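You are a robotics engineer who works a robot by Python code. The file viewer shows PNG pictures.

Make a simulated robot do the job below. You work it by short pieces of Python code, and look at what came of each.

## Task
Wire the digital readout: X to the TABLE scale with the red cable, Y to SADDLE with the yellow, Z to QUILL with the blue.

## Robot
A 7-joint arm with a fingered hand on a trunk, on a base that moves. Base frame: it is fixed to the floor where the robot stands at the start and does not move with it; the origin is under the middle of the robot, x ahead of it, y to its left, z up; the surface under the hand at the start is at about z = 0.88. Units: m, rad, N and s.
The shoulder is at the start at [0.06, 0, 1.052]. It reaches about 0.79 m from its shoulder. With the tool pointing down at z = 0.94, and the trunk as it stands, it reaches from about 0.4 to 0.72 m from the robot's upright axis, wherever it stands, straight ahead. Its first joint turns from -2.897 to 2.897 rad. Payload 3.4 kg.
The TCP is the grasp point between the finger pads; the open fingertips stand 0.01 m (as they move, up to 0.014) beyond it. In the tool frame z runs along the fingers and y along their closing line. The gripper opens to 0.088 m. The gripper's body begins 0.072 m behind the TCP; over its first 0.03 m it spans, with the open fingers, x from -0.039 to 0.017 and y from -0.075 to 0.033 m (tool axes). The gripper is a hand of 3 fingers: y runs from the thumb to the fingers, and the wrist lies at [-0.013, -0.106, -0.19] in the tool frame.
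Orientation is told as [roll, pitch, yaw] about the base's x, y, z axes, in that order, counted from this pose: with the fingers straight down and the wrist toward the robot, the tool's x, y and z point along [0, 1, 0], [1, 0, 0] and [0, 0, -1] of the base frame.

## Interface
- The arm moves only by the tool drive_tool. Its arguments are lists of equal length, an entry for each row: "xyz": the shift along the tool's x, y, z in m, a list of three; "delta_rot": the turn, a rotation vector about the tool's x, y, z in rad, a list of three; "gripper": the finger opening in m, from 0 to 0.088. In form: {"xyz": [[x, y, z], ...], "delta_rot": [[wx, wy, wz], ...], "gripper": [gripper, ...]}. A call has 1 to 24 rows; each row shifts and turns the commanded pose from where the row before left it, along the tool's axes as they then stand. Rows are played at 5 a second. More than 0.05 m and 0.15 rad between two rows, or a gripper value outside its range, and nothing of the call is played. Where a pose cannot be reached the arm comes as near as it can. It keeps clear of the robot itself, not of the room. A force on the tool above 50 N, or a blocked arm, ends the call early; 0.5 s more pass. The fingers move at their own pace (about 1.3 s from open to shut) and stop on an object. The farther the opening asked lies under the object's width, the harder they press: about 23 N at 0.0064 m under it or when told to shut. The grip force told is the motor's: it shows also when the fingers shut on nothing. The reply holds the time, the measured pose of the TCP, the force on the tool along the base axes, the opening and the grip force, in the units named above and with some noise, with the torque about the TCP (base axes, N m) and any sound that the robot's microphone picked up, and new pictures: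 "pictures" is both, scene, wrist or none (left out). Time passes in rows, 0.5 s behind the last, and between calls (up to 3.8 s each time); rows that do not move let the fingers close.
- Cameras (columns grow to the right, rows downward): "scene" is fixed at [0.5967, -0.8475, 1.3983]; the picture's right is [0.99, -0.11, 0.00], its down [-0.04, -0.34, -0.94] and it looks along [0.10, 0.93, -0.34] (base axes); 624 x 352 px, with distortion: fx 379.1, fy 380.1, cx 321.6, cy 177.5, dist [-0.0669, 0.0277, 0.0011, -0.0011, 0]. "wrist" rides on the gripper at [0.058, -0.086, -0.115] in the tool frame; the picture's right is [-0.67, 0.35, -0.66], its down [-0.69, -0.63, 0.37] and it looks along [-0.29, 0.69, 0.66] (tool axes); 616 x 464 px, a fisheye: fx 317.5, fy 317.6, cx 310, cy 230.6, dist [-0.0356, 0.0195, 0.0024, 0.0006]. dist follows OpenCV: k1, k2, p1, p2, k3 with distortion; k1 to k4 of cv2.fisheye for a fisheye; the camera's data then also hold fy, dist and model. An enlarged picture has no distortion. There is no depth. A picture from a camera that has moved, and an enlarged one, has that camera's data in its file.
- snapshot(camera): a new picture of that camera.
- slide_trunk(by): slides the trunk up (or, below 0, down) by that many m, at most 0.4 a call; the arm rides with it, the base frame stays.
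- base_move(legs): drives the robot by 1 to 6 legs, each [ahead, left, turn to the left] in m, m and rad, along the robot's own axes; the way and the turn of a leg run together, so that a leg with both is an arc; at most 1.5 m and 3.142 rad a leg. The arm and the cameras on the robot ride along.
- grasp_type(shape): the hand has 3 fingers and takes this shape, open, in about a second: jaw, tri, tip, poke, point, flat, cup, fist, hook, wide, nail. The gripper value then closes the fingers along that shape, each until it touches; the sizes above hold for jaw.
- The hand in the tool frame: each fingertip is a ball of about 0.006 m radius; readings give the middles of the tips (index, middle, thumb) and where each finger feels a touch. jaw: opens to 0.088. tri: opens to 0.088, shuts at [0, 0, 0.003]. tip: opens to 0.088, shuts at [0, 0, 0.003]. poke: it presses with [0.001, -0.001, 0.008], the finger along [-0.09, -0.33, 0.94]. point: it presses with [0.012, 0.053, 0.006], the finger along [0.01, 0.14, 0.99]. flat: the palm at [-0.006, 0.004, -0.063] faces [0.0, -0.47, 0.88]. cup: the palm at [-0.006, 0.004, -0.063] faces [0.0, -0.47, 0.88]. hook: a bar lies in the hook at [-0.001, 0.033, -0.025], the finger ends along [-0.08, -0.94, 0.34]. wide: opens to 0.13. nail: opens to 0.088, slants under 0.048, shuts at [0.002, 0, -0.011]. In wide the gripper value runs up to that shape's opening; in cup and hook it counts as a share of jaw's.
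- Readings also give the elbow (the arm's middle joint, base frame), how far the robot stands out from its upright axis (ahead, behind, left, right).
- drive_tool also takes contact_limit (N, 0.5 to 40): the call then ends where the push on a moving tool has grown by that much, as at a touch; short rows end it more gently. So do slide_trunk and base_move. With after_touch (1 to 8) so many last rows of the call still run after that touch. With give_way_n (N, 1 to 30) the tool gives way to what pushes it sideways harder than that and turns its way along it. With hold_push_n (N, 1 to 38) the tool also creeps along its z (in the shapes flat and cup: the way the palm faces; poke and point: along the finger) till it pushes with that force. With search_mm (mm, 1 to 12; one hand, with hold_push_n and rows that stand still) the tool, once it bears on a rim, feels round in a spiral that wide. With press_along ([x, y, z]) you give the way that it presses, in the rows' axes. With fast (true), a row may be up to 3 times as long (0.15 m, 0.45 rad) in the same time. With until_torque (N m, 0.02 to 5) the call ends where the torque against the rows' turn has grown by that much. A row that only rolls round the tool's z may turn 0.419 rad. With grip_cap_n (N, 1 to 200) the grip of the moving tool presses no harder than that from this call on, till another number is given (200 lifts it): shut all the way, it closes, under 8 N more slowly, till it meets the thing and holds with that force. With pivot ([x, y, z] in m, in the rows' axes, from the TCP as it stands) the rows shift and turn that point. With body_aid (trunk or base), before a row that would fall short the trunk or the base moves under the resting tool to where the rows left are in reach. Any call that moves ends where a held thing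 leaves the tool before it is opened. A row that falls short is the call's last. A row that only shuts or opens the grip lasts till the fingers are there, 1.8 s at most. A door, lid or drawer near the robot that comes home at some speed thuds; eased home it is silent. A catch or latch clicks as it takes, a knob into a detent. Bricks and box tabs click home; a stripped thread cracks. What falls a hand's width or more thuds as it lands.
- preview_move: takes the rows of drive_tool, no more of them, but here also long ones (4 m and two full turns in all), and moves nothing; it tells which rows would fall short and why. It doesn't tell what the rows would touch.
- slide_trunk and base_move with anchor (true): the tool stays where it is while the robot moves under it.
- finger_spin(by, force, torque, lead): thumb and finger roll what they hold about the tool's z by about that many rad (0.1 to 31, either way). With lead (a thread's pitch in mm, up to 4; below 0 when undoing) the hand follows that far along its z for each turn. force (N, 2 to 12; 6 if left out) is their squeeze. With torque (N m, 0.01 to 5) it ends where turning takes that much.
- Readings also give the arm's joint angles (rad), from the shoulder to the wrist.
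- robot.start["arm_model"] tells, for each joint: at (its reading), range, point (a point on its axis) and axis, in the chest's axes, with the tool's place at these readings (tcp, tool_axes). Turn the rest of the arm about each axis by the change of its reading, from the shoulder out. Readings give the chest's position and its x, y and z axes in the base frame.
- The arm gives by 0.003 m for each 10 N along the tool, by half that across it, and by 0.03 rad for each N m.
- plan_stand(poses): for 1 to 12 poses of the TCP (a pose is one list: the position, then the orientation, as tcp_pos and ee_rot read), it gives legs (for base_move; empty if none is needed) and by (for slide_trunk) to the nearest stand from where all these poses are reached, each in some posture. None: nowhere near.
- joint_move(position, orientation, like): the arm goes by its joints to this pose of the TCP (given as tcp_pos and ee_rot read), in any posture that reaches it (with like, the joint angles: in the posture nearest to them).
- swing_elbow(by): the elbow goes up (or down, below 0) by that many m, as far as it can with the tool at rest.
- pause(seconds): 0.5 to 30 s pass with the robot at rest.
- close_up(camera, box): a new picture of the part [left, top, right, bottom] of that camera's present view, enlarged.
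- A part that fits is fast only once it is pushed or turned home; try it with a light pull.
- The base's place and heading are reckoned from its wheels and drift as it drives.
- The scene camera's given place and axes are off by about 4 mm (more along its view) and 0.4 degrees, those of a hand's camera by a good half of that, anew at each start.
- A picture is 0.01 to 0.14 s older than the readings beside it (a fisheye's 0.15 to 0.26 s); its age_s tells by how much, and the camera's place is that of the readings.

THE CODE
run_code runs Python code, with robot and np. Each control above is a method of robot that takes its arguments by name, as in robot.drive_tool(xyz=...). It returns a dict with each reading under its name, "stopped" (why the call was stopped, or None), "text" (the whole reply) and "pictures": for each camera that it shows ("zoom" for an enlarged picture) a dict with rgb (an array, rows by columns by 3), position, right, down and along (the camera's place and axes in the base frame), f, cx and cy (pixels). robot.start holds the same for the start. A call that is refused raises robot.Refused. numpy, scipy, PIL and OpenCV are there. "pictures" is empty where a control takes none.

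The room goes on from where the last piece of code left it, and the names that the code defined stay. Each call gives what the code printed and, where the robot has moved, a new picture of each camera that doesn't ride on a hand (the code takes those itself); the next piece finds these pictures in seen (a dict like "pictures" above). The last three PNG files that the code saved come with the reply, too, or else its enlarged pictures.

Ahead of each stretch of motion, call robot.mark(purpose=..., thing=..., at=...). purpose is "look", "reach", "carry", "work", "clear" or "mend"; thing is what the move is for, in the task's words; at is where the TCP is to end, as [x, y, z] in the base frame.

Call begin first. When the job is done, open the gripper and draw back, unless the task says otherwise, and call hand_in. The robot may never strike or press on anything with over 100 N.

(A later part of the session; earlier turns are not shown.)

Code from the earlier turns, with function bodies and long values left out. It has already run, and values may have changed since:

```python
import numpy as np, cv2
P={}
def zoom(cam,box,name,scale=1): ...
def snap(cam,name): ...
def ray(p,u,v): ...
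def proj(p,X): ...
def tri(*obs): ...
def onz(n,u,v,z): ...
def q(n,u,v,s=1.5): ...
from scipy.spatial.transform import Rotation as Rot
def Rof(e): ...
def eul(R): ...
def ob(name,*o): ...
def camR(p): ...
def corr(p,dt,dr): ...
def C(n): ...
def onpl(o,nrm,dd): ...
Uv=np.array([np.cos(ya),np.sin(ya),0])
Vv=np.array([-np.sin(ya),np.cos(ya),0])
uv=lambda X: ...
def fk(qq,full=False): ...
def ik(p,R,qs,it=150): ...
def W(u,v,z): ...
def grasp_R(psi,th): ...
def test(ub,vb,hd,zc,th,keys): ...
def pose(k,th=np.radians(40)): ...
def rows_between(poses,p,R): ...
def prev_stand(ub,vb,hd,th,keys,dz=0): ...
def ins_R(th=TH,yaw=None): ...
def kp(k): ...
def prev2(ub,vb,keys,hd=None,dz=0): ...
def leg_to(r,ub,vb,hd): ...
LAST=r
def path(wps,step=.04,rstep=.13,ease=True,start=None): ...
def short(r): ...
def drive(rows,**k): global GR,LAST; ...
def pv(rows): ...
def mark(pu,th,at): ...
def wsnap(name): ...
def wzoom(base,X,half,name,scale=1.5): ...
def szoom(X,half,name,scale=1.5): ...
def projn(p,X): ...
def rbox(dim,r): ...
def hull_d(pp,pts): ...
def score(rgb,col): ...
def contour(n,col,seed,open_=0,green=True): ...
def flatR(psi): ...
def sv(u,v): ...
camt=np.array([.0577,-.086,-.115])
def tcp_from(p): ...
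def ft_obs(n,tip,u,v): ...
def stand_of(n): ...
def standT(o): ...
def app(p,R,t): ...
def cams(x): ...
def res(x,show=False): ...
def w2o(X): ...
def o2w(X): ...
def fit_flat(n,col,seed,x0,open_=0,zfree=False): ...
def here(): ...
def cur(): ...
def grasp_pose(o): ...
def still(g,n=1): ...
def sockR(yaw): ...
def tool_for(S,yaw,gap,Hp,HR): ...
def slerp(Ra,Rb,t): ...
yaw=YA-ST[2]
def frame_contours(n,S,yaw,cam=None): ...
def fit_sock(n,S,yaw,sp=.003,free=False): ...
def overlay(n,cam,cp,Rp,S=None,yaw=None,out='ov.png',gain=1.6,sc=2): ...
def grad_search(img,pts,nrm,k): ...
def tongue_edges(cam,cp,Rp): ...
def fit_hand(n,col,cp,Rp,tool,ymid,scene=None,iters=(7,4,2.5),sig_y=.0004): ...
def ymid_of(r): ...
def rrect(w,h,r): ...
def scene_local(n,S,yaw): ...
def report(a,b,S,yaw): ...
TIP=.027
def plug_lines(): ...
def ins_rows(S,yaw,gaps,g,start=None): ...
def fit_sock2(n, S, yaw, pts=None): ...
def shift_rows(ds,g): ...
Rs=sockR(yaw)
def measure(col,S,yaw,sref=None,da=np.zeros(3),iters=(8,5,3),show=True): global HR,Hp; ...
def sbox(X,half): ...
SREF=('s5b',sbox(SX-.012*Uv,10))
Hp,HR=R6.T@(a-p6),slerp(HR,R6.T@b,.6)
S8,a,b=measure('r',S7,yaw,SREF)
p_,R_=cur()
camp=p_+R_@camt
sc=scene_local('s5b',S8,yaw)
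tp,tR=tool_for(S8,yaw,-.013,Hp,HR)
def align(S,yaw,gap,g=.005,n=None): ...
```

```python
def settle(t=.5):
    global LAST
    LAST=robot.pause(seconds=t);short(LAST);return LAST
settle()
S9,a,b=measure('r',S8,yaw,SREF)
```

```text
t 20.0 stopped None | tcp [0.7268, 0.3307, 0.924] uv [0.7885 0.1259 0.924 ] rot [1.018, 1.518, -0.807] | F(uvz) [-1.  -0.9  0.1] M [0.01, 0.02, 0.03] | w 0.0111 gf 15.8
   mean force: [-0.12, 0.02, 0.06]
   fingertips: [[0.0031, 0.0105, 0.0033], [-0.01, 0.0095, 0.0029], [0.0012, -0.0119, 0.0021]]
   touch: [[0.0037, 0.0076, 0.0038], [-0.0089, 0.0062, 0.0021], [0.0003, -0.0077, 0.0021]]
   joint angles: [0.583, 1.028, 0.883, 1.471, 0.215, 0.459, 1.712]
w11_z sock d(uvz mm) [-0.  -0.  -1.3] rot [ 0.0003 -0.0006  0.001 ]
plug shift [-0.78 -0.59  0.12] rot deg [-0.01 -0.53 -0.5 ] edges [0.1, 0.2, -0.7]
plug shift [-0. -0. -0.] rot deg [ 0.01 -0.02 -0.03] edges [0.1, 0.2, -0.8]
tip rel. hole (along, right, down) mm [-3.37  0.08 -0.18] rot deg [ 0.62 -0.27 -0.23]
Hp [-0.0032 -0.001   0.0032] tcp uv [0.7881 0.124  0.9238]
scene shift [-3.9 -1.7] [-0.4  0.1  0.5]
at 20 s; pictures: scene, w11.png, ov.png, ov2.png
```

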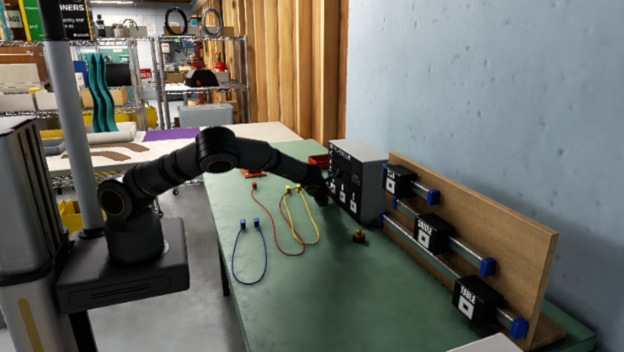

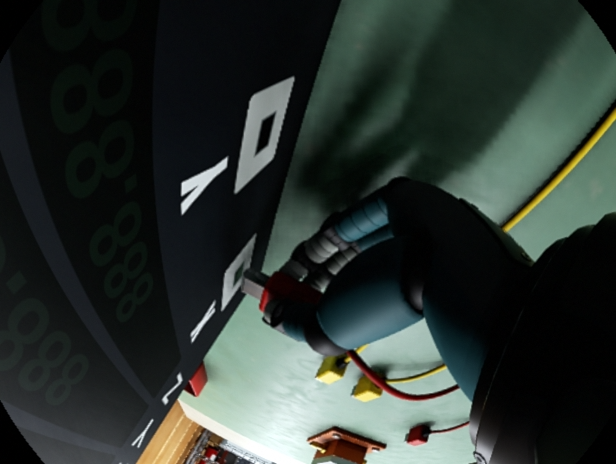

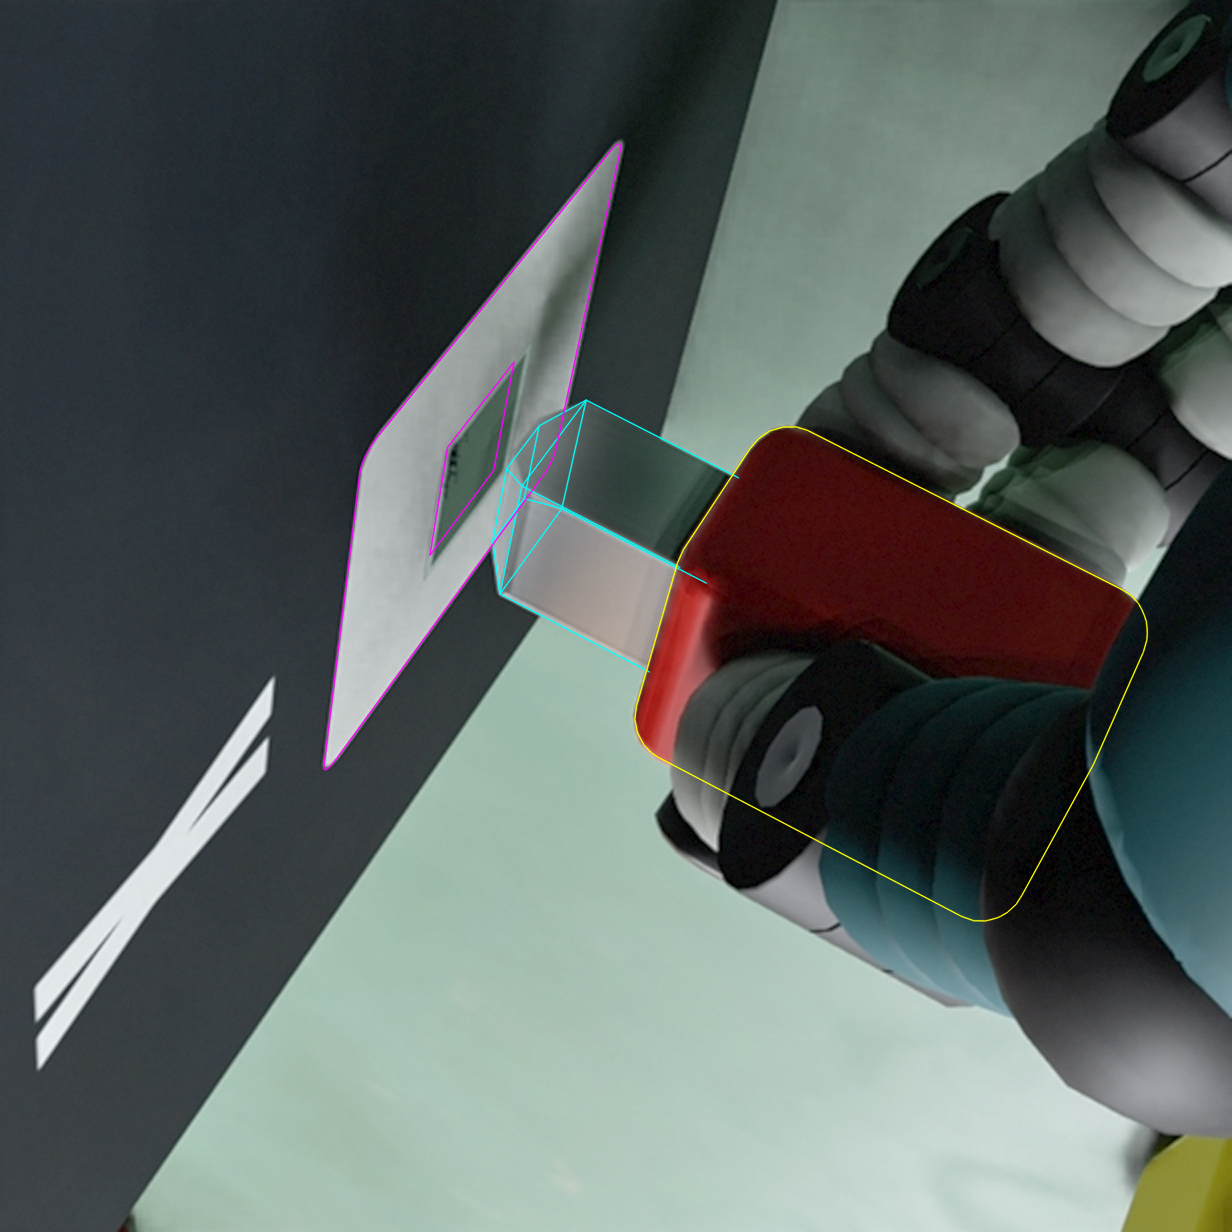

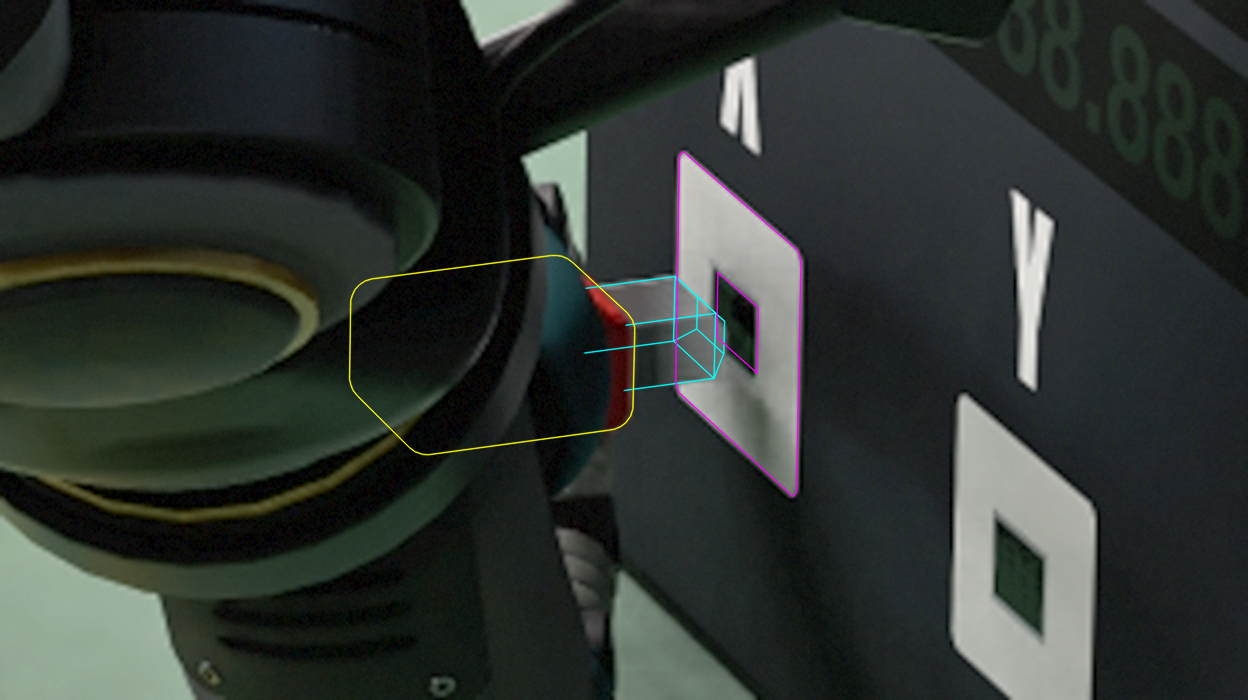

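```python
mark('work','red cable plug into socket X',tool_for(S9,yaw,-.013,Hp,HR)[0])
rows=ins_rows(S9,yaw,[-.0+.0012,-.001,-.003,-.005,-.007,-.009,-.011],.005)
r=drive(rows,contact_limit=5);settle()
d_=cur()[0]
S10,a,b=measure('r',S9,yaw,SREF)
```

```text
t 21.9 stopped stopped in row 7: the force on the tool changed by as much as was asked; the commanded pose now lies on the row's line, as far along as the tool got | tcp [0.7359, 0.3337, 0.9241] uv [0.7981 0.1264 0.9241] rot [0.998, 1.504, -0.827] | F(uvz) [ 1.1 -0.5  0.6] M [0.01, -0.04, 0.0] | w 0.0112 gf 16.5
   fingertips: [[0.0031, 0.0105, 0.0033], [-0.01, 0.0095, 0.0029], [-0.0002, -0.0118, 0.0021]]
   touch: [[0.0038, 0.007, 0.0036], [-0.0091, 0.0071, 0.0019], [0.0, -0.0089, 0.0018]]
   joint angles: [0.548, 1.038, 0.857, 1.419, 0.208, 0.476, 1.721]
   joints allow a turn about the tool's z of: [1.047, -3.316]
   stopped in row 7: the force on the tool changed by as much as was asked; the commanded pose now lies on the row's line, as far along as the tool got
t 22.4 stopped None | tcp [0.7358, 0.3339, 0.924] uv [0.798  0.1266 0.924 ] rot [0.994, 1.503, -0.832] | F(uvz) [ 2.3 -0.7 -0.3] M [0.0, 0.04, -0.03] | w 0.0114 gf 16.3
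   mean force: [2.39, 0.03, 0.57]
   fingertips: [[0.0031, 0.0105, 0.0033], [-0.0087, 0.0114, 0.0028], [-0.0002, -0.0118, 0.0021]]
   touch: [[0.0042, 0.007, 0.0035], [-0.0095, 0.0065, 0.0031], [-0.001, -0.0084, 0.0017]]
   joint angles: [0.548, 1.038, 0.857, 1.419, 0.208, 0.478, 1.721]
w12_z sock d(uvz mm) [0.4 0.1 0.5] rot [ 0.0006 -0.0018  0.002 ]
plug shift [-0.07 -1.05  0.67] rot deg [-0.06  1.37  0.51] edges [-0.7, 0.6, -0.5]
plug shift [ 0.01 -0.06  0.05] rot deg [-0.03  0.09  0.05] edges [-0.0, 0.6, -0.6]
tip rel. hole (along, right, down) mm [ 6.08 -0.69  0.37] rot deg [-0.17  1.46  0.3 ]
Hp [-0.0039 -0.0004  0.0042] tcp uv [0.7979 0.1239 0.9238]
scene shift [-5.3  0.7] [-0.4  0.   0.4]
at 22 s; pictures: scene, w12.png, ov.png, ov2.png
```

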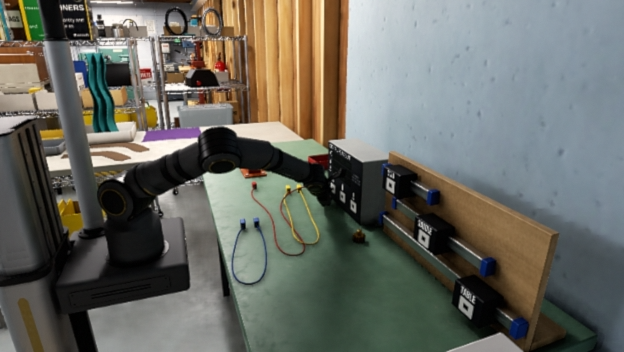

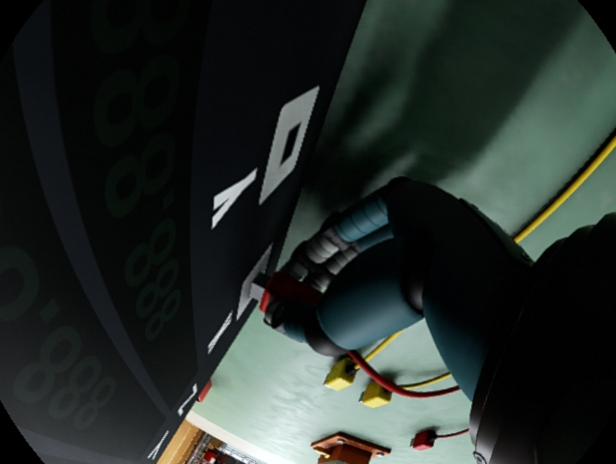

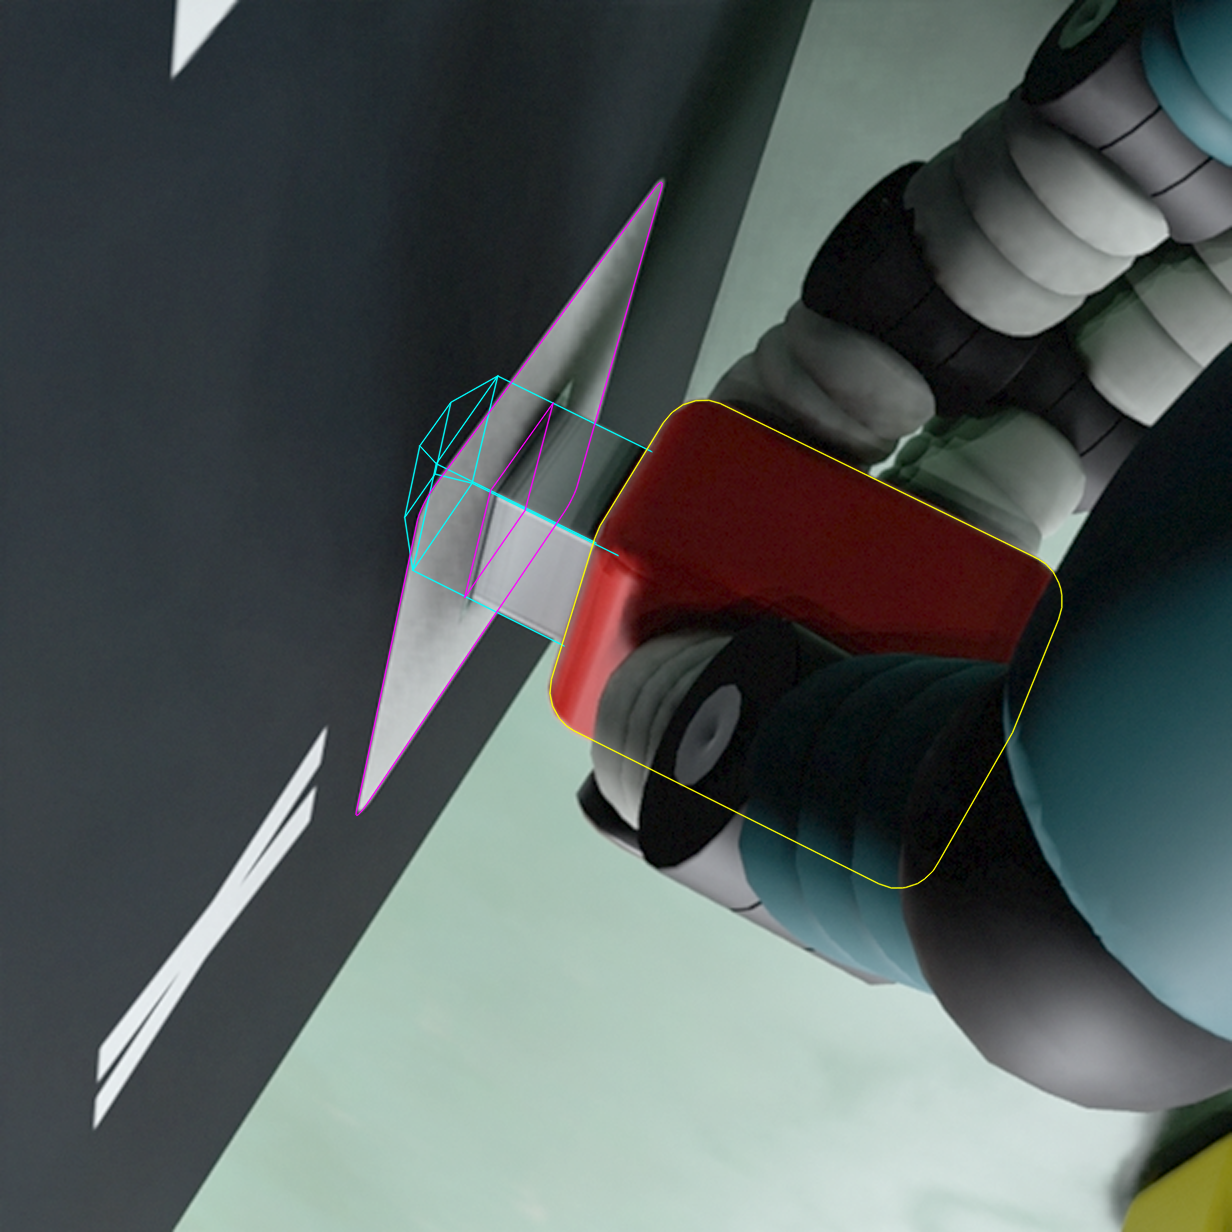

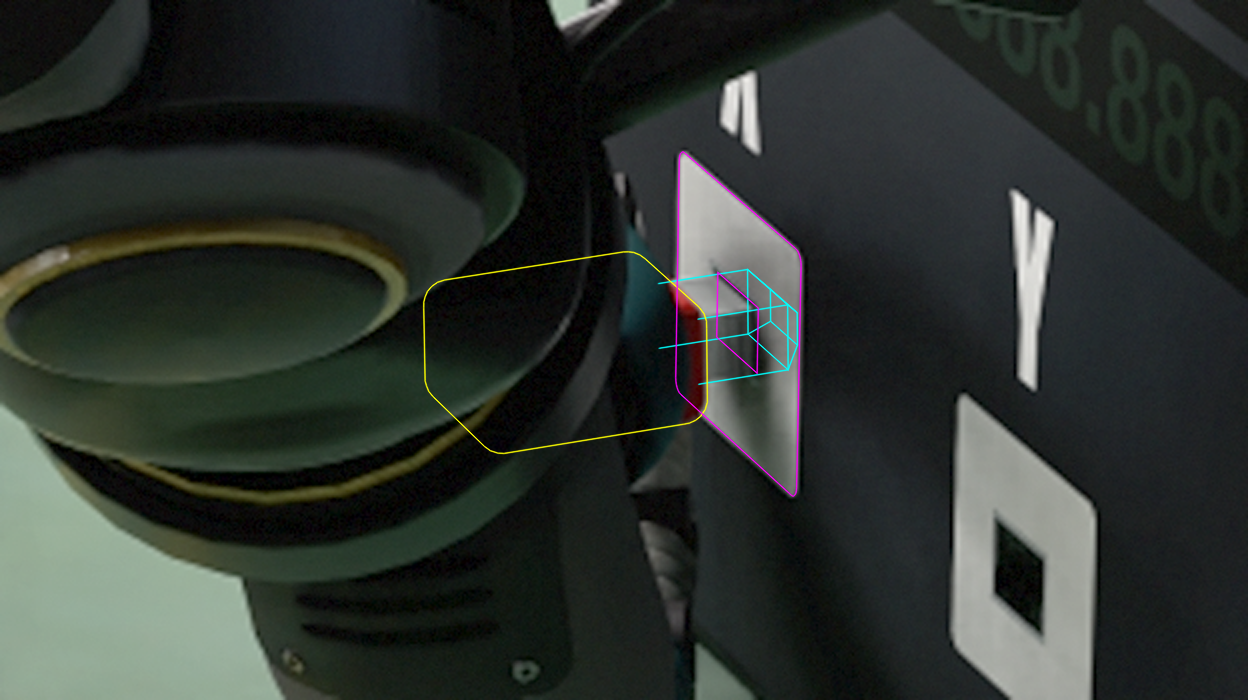

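```python
def nominal(th,back=.002,side=.003):
    HRn=np.array([[np.cos(th),0,np.sin(th)],[np.sin(th),0,-np.cos(th)],[0,1,0]]).T
    return HRn@np.array([back,-side,-.0006]),HRn
Hn,HRn=nominal(np.radians(42));print(Hn,np.linalg.det(HRn))
p_,R_=cur();cpl=S10+Rs[:,0]*(.0061-TIP);tR=Rs@HRn.T;tp=cpl-tR@Hn;print(uv(tp-p_))
mark('mend','red cable plug in socket X',tp)
drive(still(.020))
ps=[(p_+(tp-p_)*t,slerp(R_,tR,t)) for t in(.3,.7,1)];xyz,dr=rows_between(ps,p_,R_)
drive(dict(xyz=xyz,delta_rot=dr,gripper=[.020]*3))
drive(still(.005),grip_cap_n=17)
Hp,HR=Hn,HRn
S11,a,b=measure('r',S10,yaw,SREF)
```

```text
[-0.0005211 -0.0006     0.0035677] 1.0000000000000002
[-0.0033  0.0017  0.0005]
t 24.1 stopped None | tcp [0.7352, 0.332, 0.9253] uv [0.797  0.1249 0.9253] rot [0.974, 1.508, -0.853] | F(uvz) [0.2 0.6 3.1] M [-0.07, 0.08, -0.05] | w 0.0191 gf 0.0
   mean force: [0.5, 0.36, 1.08]
   fingertips: [[0.0041, 0.0138, 0.0034], [-0.0087, 0.0134, 0.0038], [0.0003, -0.0159, 0.0017]]
   touch: [-, [-0.01, 0.0449, -0.0262], -]
   joint angles: [0.546, 1.037, 0.857, 1.417, 0.208, 0.482, 1.723]
   joints allow a turn about the tool's z of: [1.047, -3.316]
t 25.1 stopped None | tcp [0.7319, 0.3301, 0.9257] uv [0.7933 0.124  0.9257] rot [-1.449, 1.568, 2.793] | F(uvz) [ 1.8 -1.1  4.5] M [-0.12, 0.05, 0.02] | w 0.0197 gf 0.1
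   fingertips: [[0.0041, 0.0138, 0.0034], [-0.0085, 0.0147, 0.0033], [0.0003, -0.0159, 0.0017]]
   touch: [-, [-0.0096, 0.0456, -0.0272], -]
   joint angles: [0.576, 0.97, 0.876, 1.597, 0.314, 0.227, 1.824]
   joints allow a turn about the tool's z of: [2.094, -6.283]
t 26.2 stopped None | tcp [0.7318, 0.3343, 0.9241] uv [0.7943 0.128  0.9241] rot [-2.025, 1.568, 2.218] | F(uvz) [ 1.1 -0.2 -0.7] M [-0.02, 0.0, -0.01] | w 0.0101 gf 17.4
   mean force: [0.51, -0.18, 0.88]
   fingertips: [[0.0047, 0.0101, 0.0043], [-0.0104, 0.0114, 0.0029], [0.0, -0.011, 0.0022]]
   touch: [[0.0055, 0.0067, 0.0033], [-0.009, 0.0075, 0.003], [-0.0002, -0.0079, 0.0022]]
   joint angles: [0.579, 0.976, 0.881, 1.599, 0.314, 0.222, 1.82]
   joints allow a turn about the tool's z of: [2.094, -6.283]
w13_z sock d(uvz mm) [-1.4 -1.1 -0.4] rot [ 0.0011 -0.0018  0.0017]
plug shift [ 0.12 -0.49  0.34] rot deg [-0.24  2.08  3.53] edges [-0.3, 0.1, -1.1]
plug shift [ 0.01 -0.    0.02] rot deg [-0.24  0.2   0.26] edges [-0.4, -0.1, -0.8]
tip rel. hole (along, right, down) mm [ 5.7   1.07 -0.67] rot deg [-0.36  2.25  3.55]
Hp [-0.0007 -0.0002  0.004 ] tcp uv [0.7928 0.1247 0.9238]
scene shift [-1.5 -3.5] [-0.4  0.   0.5]
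at 26 s; pictures: scene, w13.png, ov.png, ov2.png
```

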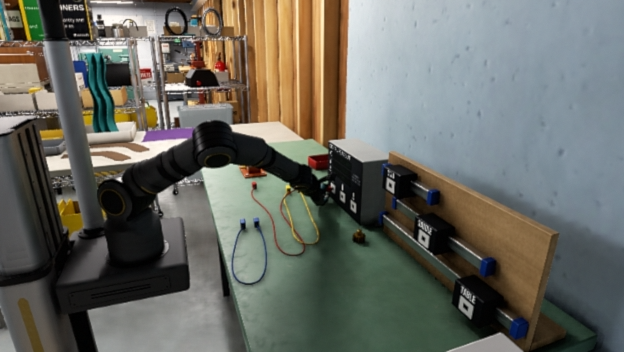

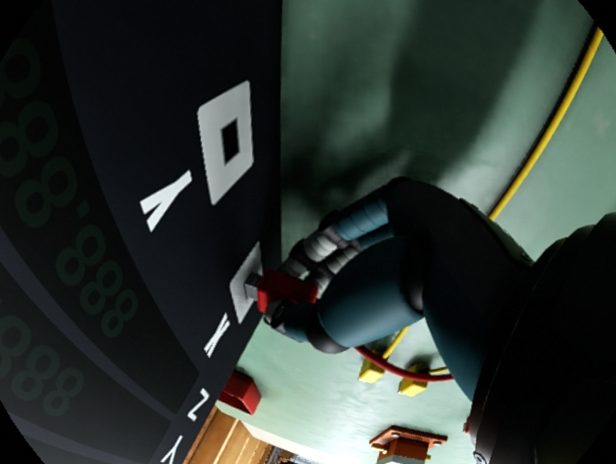

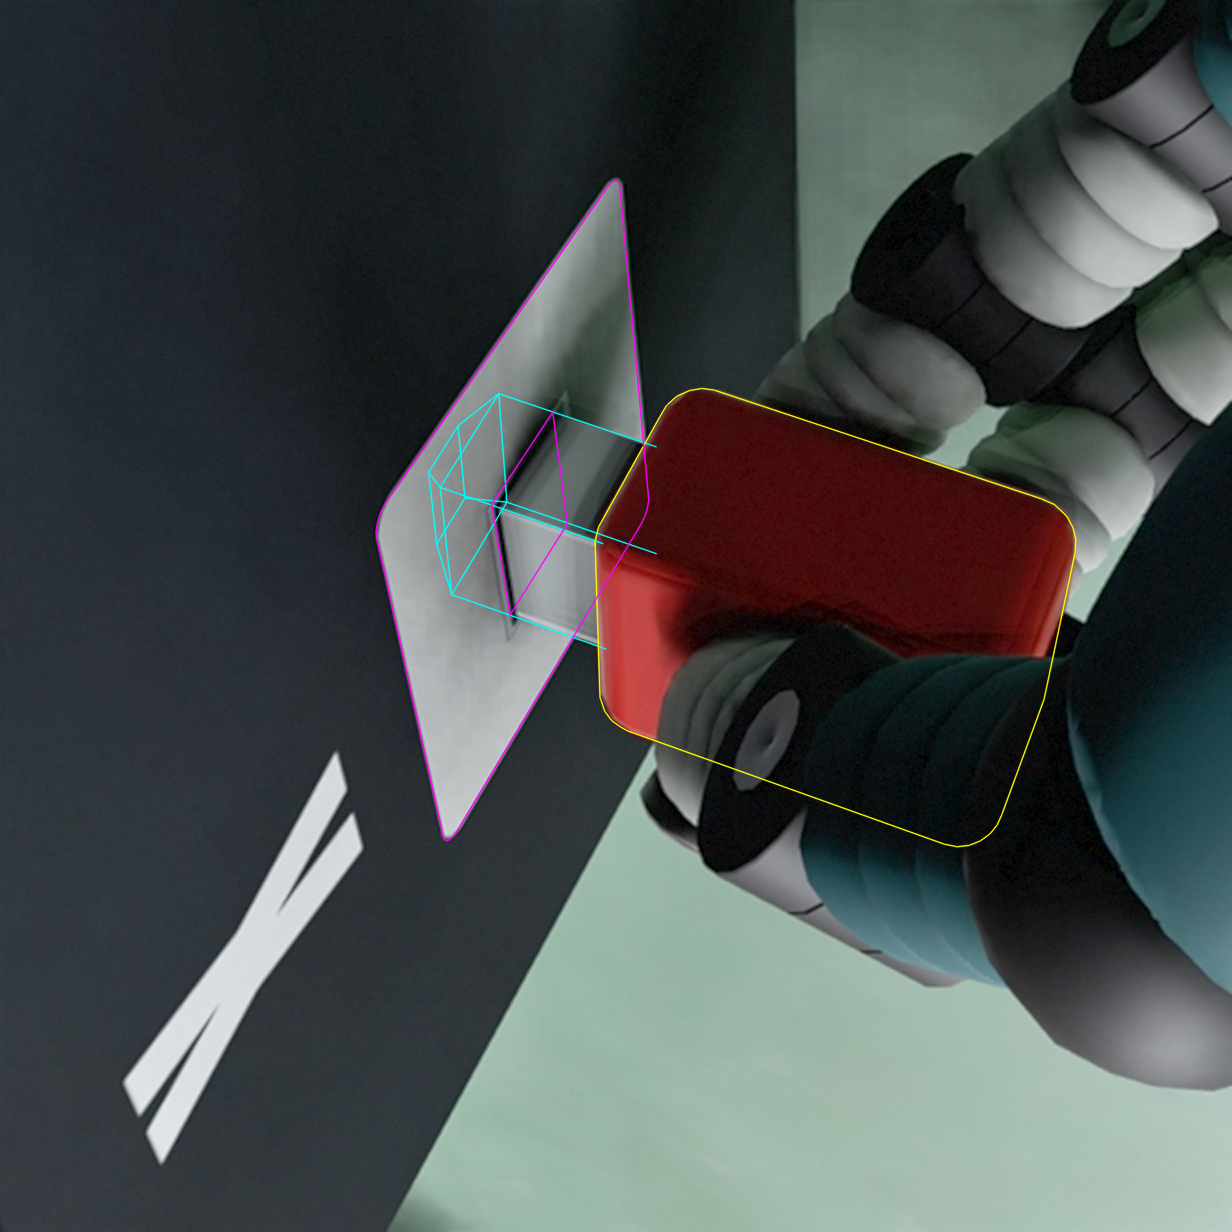

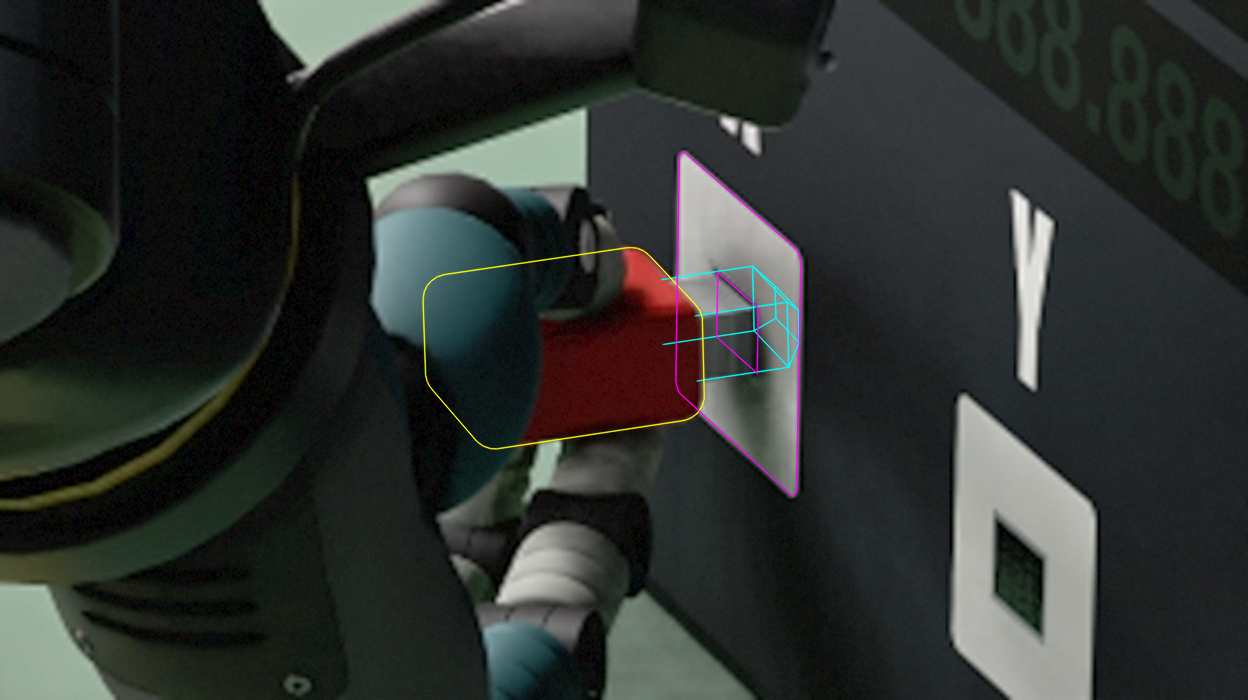

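```python
mark('work','red cable plug into socket X',cur()[0]+Rs[:,0]*.0075)
r=drive(shift_rows([Rs[:,0]*.0015]*8,.005),contact_limit=13);settle()
S12,a,b=measure('r',S11,yaw,SREF)
```

```text
t 28.6 stopped stopped in row 8: the force on the tool changed by as much as was asked; the commanded pose now lies on the row's line, as far along as the tool got | tcp [0.7358, 0.334, 0.9239] uv [0.7981 0.1267 0.9239] rot [-1.267, 1.562, 2.979] | F(uvz) [-6.4  1.1 -0.1] M [0.02, 0.07, -0.01] | w 0.0097 gf 16.9
   fingertips: [[0.0068, 0.0103, 0.0033], [-0.0104, 0.0114, 0.0029], [-0.0002, -0.0122, 0.0022]]
   touch: [[0.0072, 0.0067, 0.0032], [-0.0089, 0.0069, 0.0027], [0.0004, -0.0072, 0.0024]]
   joint angles: [0.559, 0.979, 0.862, 1.573, 0.319, 0.243, 1.827]
   joints allow a turn about the tool's z of: [2.094, -6.283]
   stopped in row 8: the force on the tool changed by as much as was asked; the commanded pose now lies on the row's line, as far along as the tool got
t 29.1 stopped None | tcp [0.7358, 0.3342, 0.9239] uv [0.7981 0.1269 0.9239] rot [-1.296, 1.561, 2.949] | F(uvz) [-7.5 -0.5 -0.3] M [0.05, 0.02, 0.0] | w 0.0097 gf 16.9
   mean force: [-7.07, -2.11, -0.12]
   fingertips: [[0.0068, 0.0103, 0.0033], [-0.0104, 0.0114, 0.0029], [-0.0002, -0.0122, 0.0022]]
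   touch: [[0.0073, 0.0071, 0.0032], [-0.0106, 0.0068, 0.0027], [-0.0012, -0.0076, 0.002]]
   joint angles: [0.559, 0.979, 0.862, 1.571, 0.319, 0.243, 1.827]
w14_z sock d(uvz mm) [-0.3 -1.5  1.4] rot [0.0021 0.0007 0.001 ]
plug shift [-0.52  0.12 -0.58] rot deg [ 0.83  0.95 -0.54] edges [1.1, -0.0, -0.8]
plug shift [-0. -0.  0.] rot deg [ 0.03 -0.   -0.01] edges [1.2, 0.0, -0.8]
tip rel. hole (along, right, down) mm [ 8.64  0.11 -0.14] rot deg [0.6  2.58 2.92]
Hp [-0.0011 -0.0008  0.0036] tcp uv [0.796  0.1239 0.9239]
scene shift [-3.  -0.3] [-0.5 -0.1  0.4]
at 29 s; pictures: scene, w14.png, ov.png, ov2.png
```

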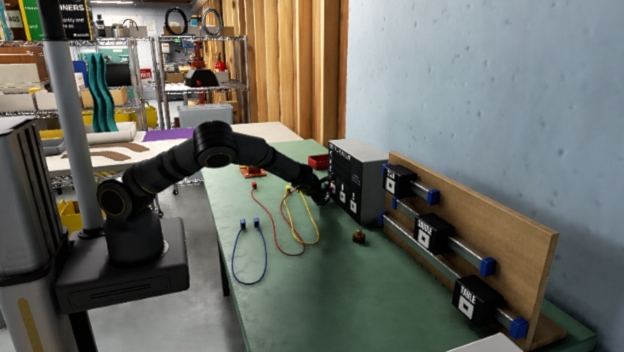

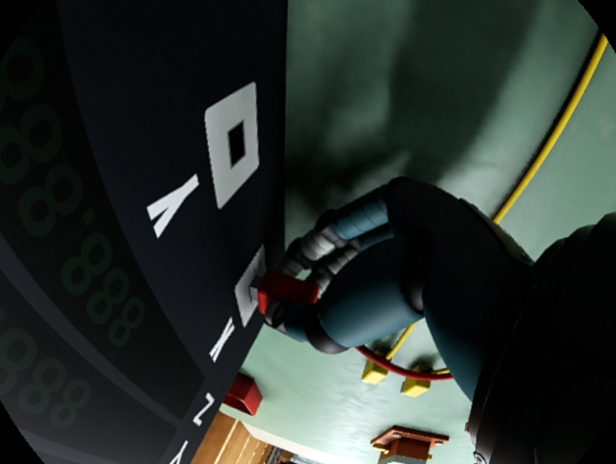

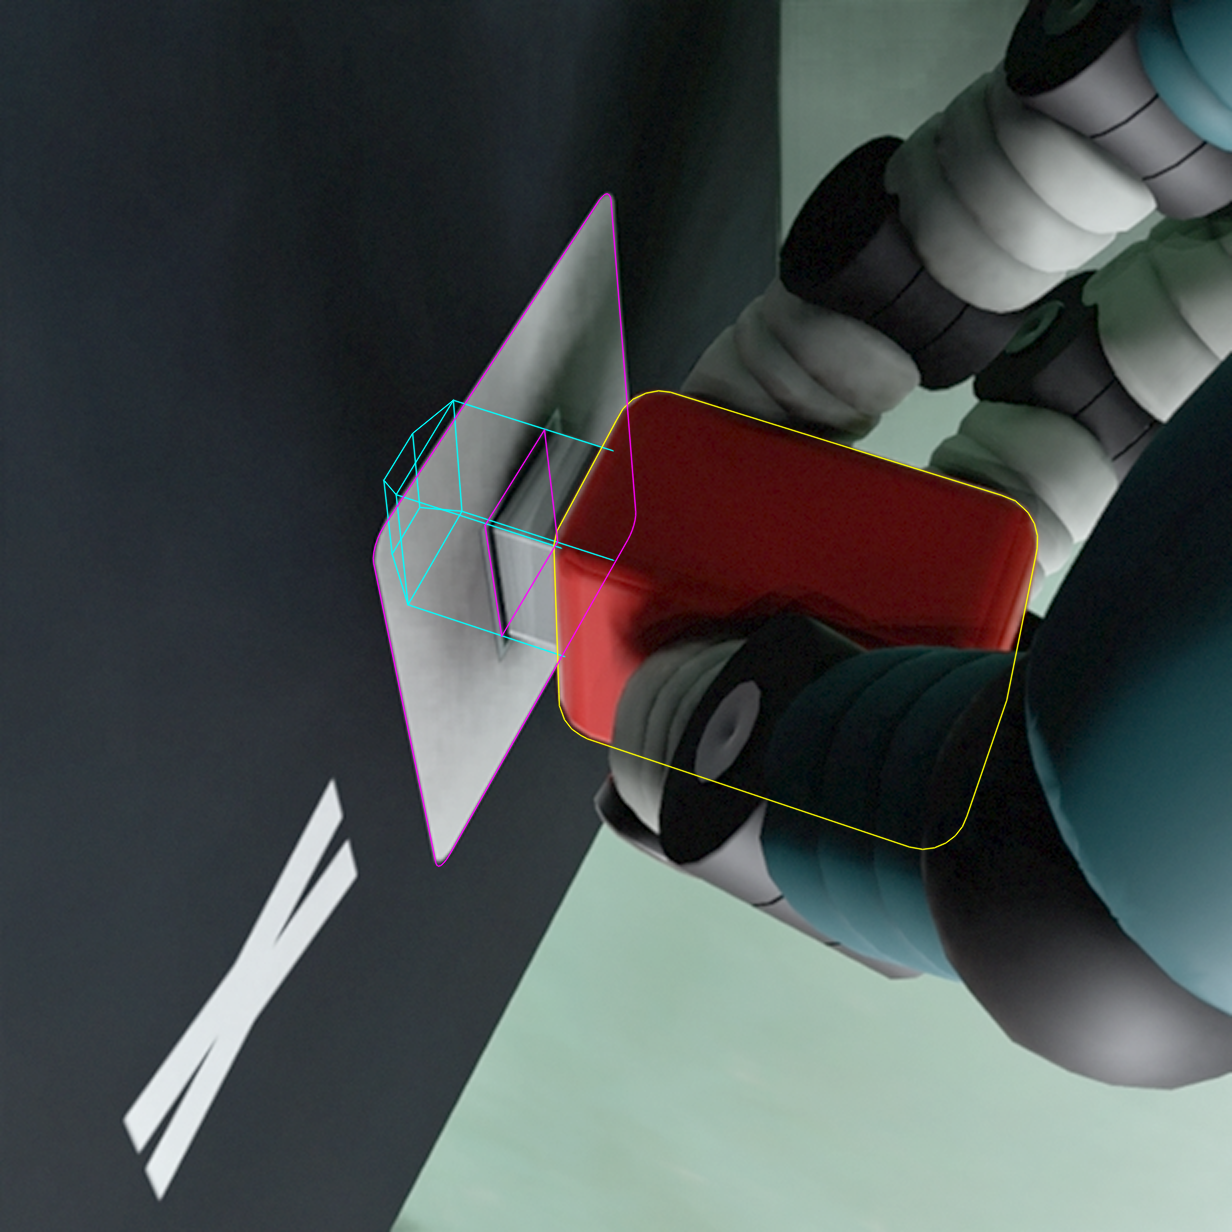

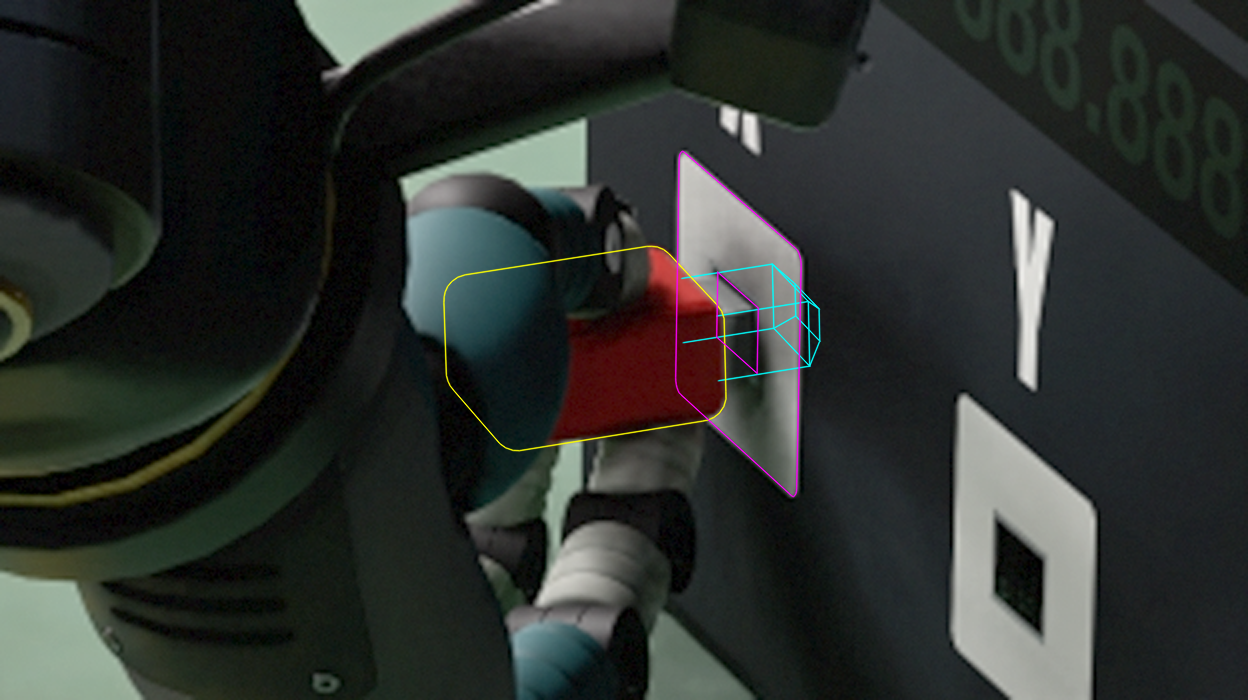

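```python
r=drive(shift_rows([Rs[:,0]*.001]*9,.005),contact_limit=13);settle()
S13,a,b=measure('r',S12,yaw,SREF)
```

```text
t 31.2 stopped None | tcp [0.7407, 0.3346, 0.9231] uv [0.8029 0.126  0.9231] rot [-1.253, 1.567, 2.986] | F(uvz) [-14.5  -2.2  -0.2] M [-0.01, 0.06, 0.01] | w 0.0101 gf 17.1
   fingertips: [[0.0049, 0.0102, 0.0023], [-0.0083, 0.0106, 0.003], [-0.0013, -0.0117, 0.0023]]
   touch: [[0.0047, 0.0073, 0.0029], [-0.009, 0.0075, 0.0022], [-0.0011, -0.0086, 0.0021]]
   joint angles: [0.536, 0.99, 0.845, 1.536, 0.318, 0.253, 1.831]
   joints allow a turn about the tool's z of: [1.92, -6.283]
   heard: snap
t 31.7 stopped None | tcp [0.7408, 0.3346, 0.9231] uv [0.803  0.1259 0.9231] rot [-1.249, 1.567, 2.992] | F(uvz) [-14.9  -2.9  -0.1] M [0.01, 0.02, 0.01] | w 0.0101 gf 16.8
   mean force: [-13.54, -7.11, 0.34]
   fingertips: [[0.0049, 0.0102, 0.0023], [-0.0083, 0.0106, 0.003], [-0.0013, -0.0117, 0.0023]]
   touch: [[0.0058, 0.0068, 0.0028], [-0.0084, 0.0073, 0.0035], [-0.0006, -0.0079, 0.0027]]
   joint angles: [0.536, 0.99, 0.845, 1.536, 0.318, 0.253, 1.831]
w15_z sock d(uvz mm) [ 0.2  1.1 -0.2] rot [ 0.0024 -0.0018  0.0004]
plug shift [-1.68 -0.41  0.17] rot deg [-0.11 -1.51 -2.74] edges [0.7, 0.6, -0.0]
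plug shift [-0.01  0.02 -0.01] rot deg [-0.11 -0.11 -0.15] edges [-0.1, 0.1, -0.2]
tip rel. hole (along, right, down) mm [13.3  -1.41  0.48] rot deg [0.13 1.45 0.14]
Hp [-0.0027 -0.0005  0.0029] tcp uv [0.8025 0.1246 0.9239]
scene shift [-2.   0.8] [-0.4 -0.   0.4]
at 32 s; pictures: scene, w15.png, ov.png, ov2.png
```

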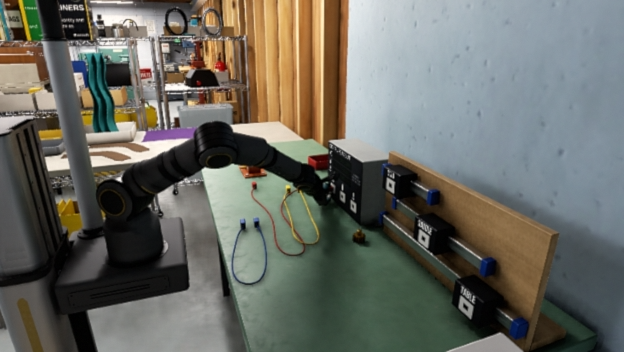

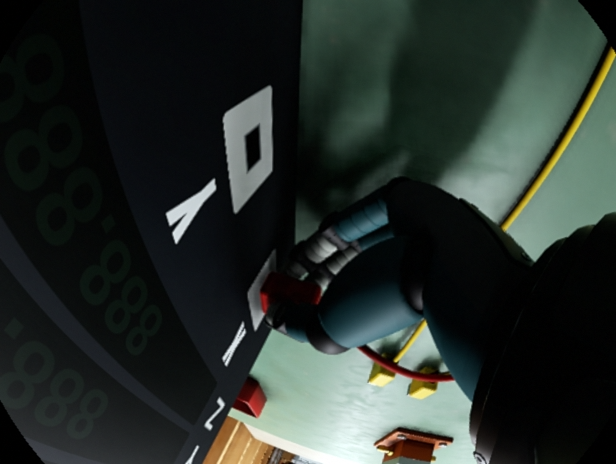

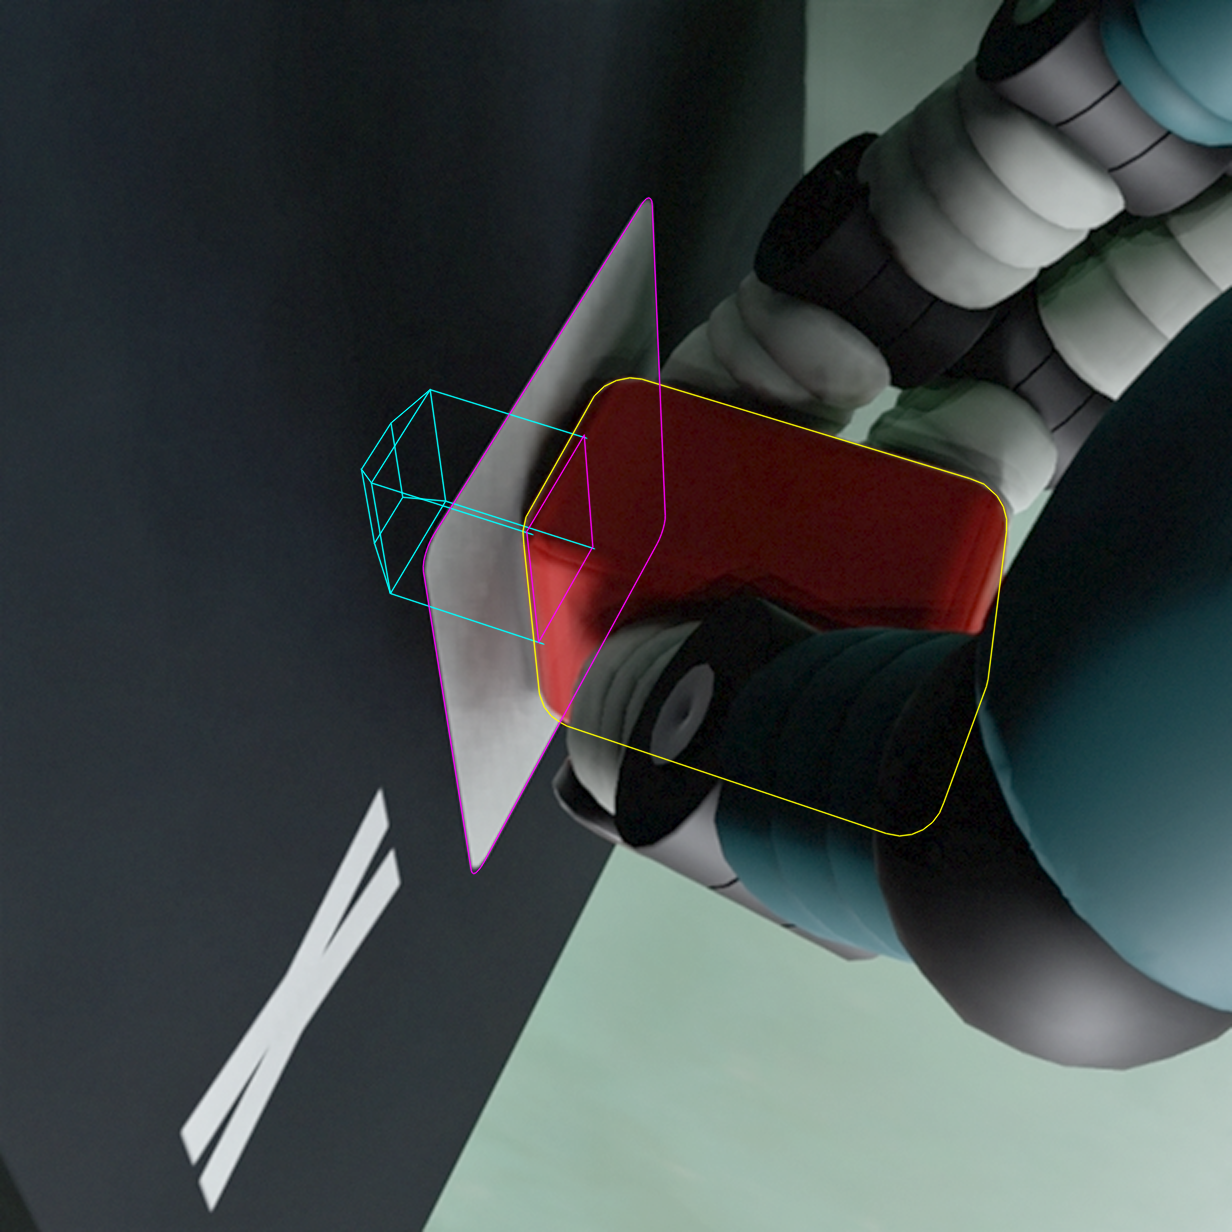

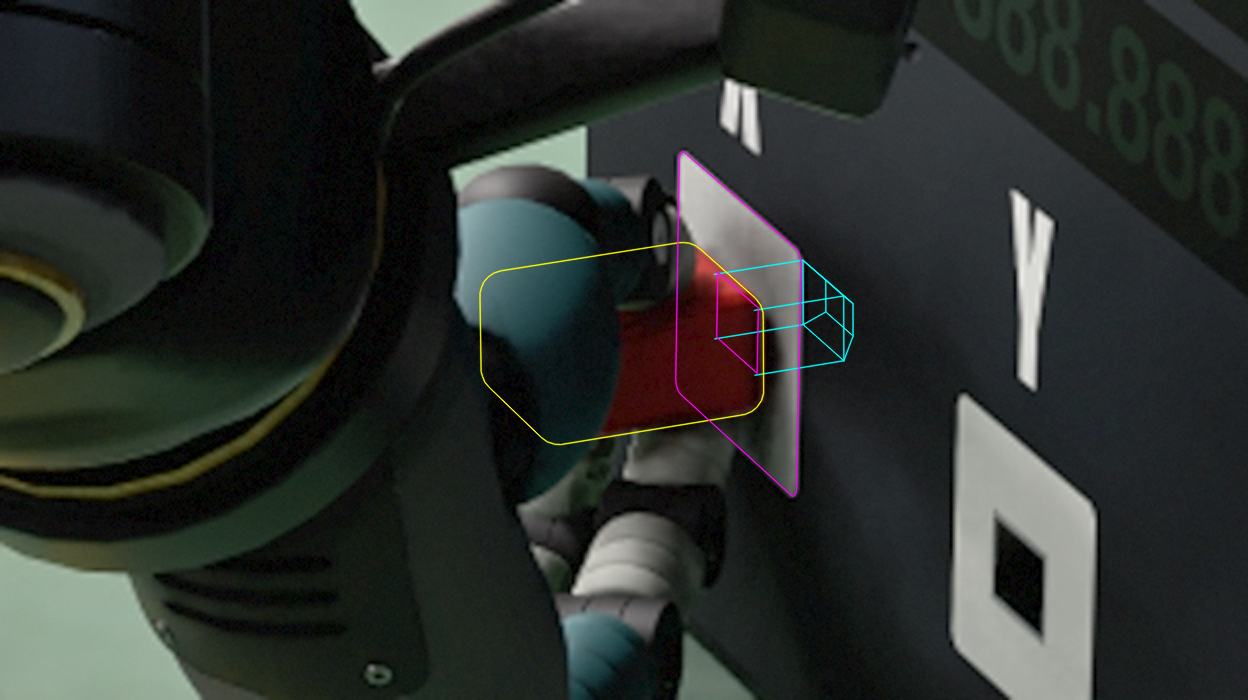

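```python
mark('work','light pull on red plug in socket X',cur()[0]-Rs[:,0]*.004)
r=drive(shift_rows([-Rs[:,0]*.002]*2+[-Rs[:,0]*.0012]+[np.zeros(3)]*2,.005))
S14,a,b=measure('r',S13,yaw,SREF,da=Uv*.002)
```

```text
t 32.9 stopped None | tcp [0.7399, 0.3346, 0.9246] uv [0.8022 0.1262 0.9246] rot [-0.852, 1.567, -2.897] | F(uvz) [-7.9 -3.5 -0.1] M [-0.04, -0.03, 0.0] | w 0.0094 gf 16.1
   mean force: [-5.91, -3.83, 0.21]
   fingertips: [[0.0049, 0.0102, 0.0023], [-0.0083, 0.0106, 0.003], [0.0001, -0.0119, 0.0015]]
   touch: [[0.0048, 0.0063, 0.0039], [-0.0083, 0.0068, 0.003], [-0.0004, -0.0076, 0.0016]]
   joint angles: [0.543, 0.979, 0.85, 1.553, 0.323, 0.241, 1.831]
   joints allow a turn about the tool's z of: [1.92, -6.283]
w16_z sock d(uvz mm) [-1.3 -0.3 -0.8] rot [ 0.0029 -0.0008  0.0037]
plug shift [-0.74  0.43 -0.14] rot deg [-0.13 -1.06  0.43] edges [0.0, 0.8, 0.1]
plug shift [-0.01  0.02 -0.01] rot deg [-0.1   0.    0.02] edges [0.2, 0.9, 0.2]
tip rel. hole (along, right, down) mm [12.99 -0.05 -0.11] rot deg [-0.15  0.41  0.73]
Hp [-0.0015 -0.0007  0.0034] tcp uv [0.7996 0.1237 0.9241]
scene shift [ 2.8 -3.4] [-0.4  0.   0.5]
at 33 s; pictures: scene, w16.png, ov.png, ov2.png
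```

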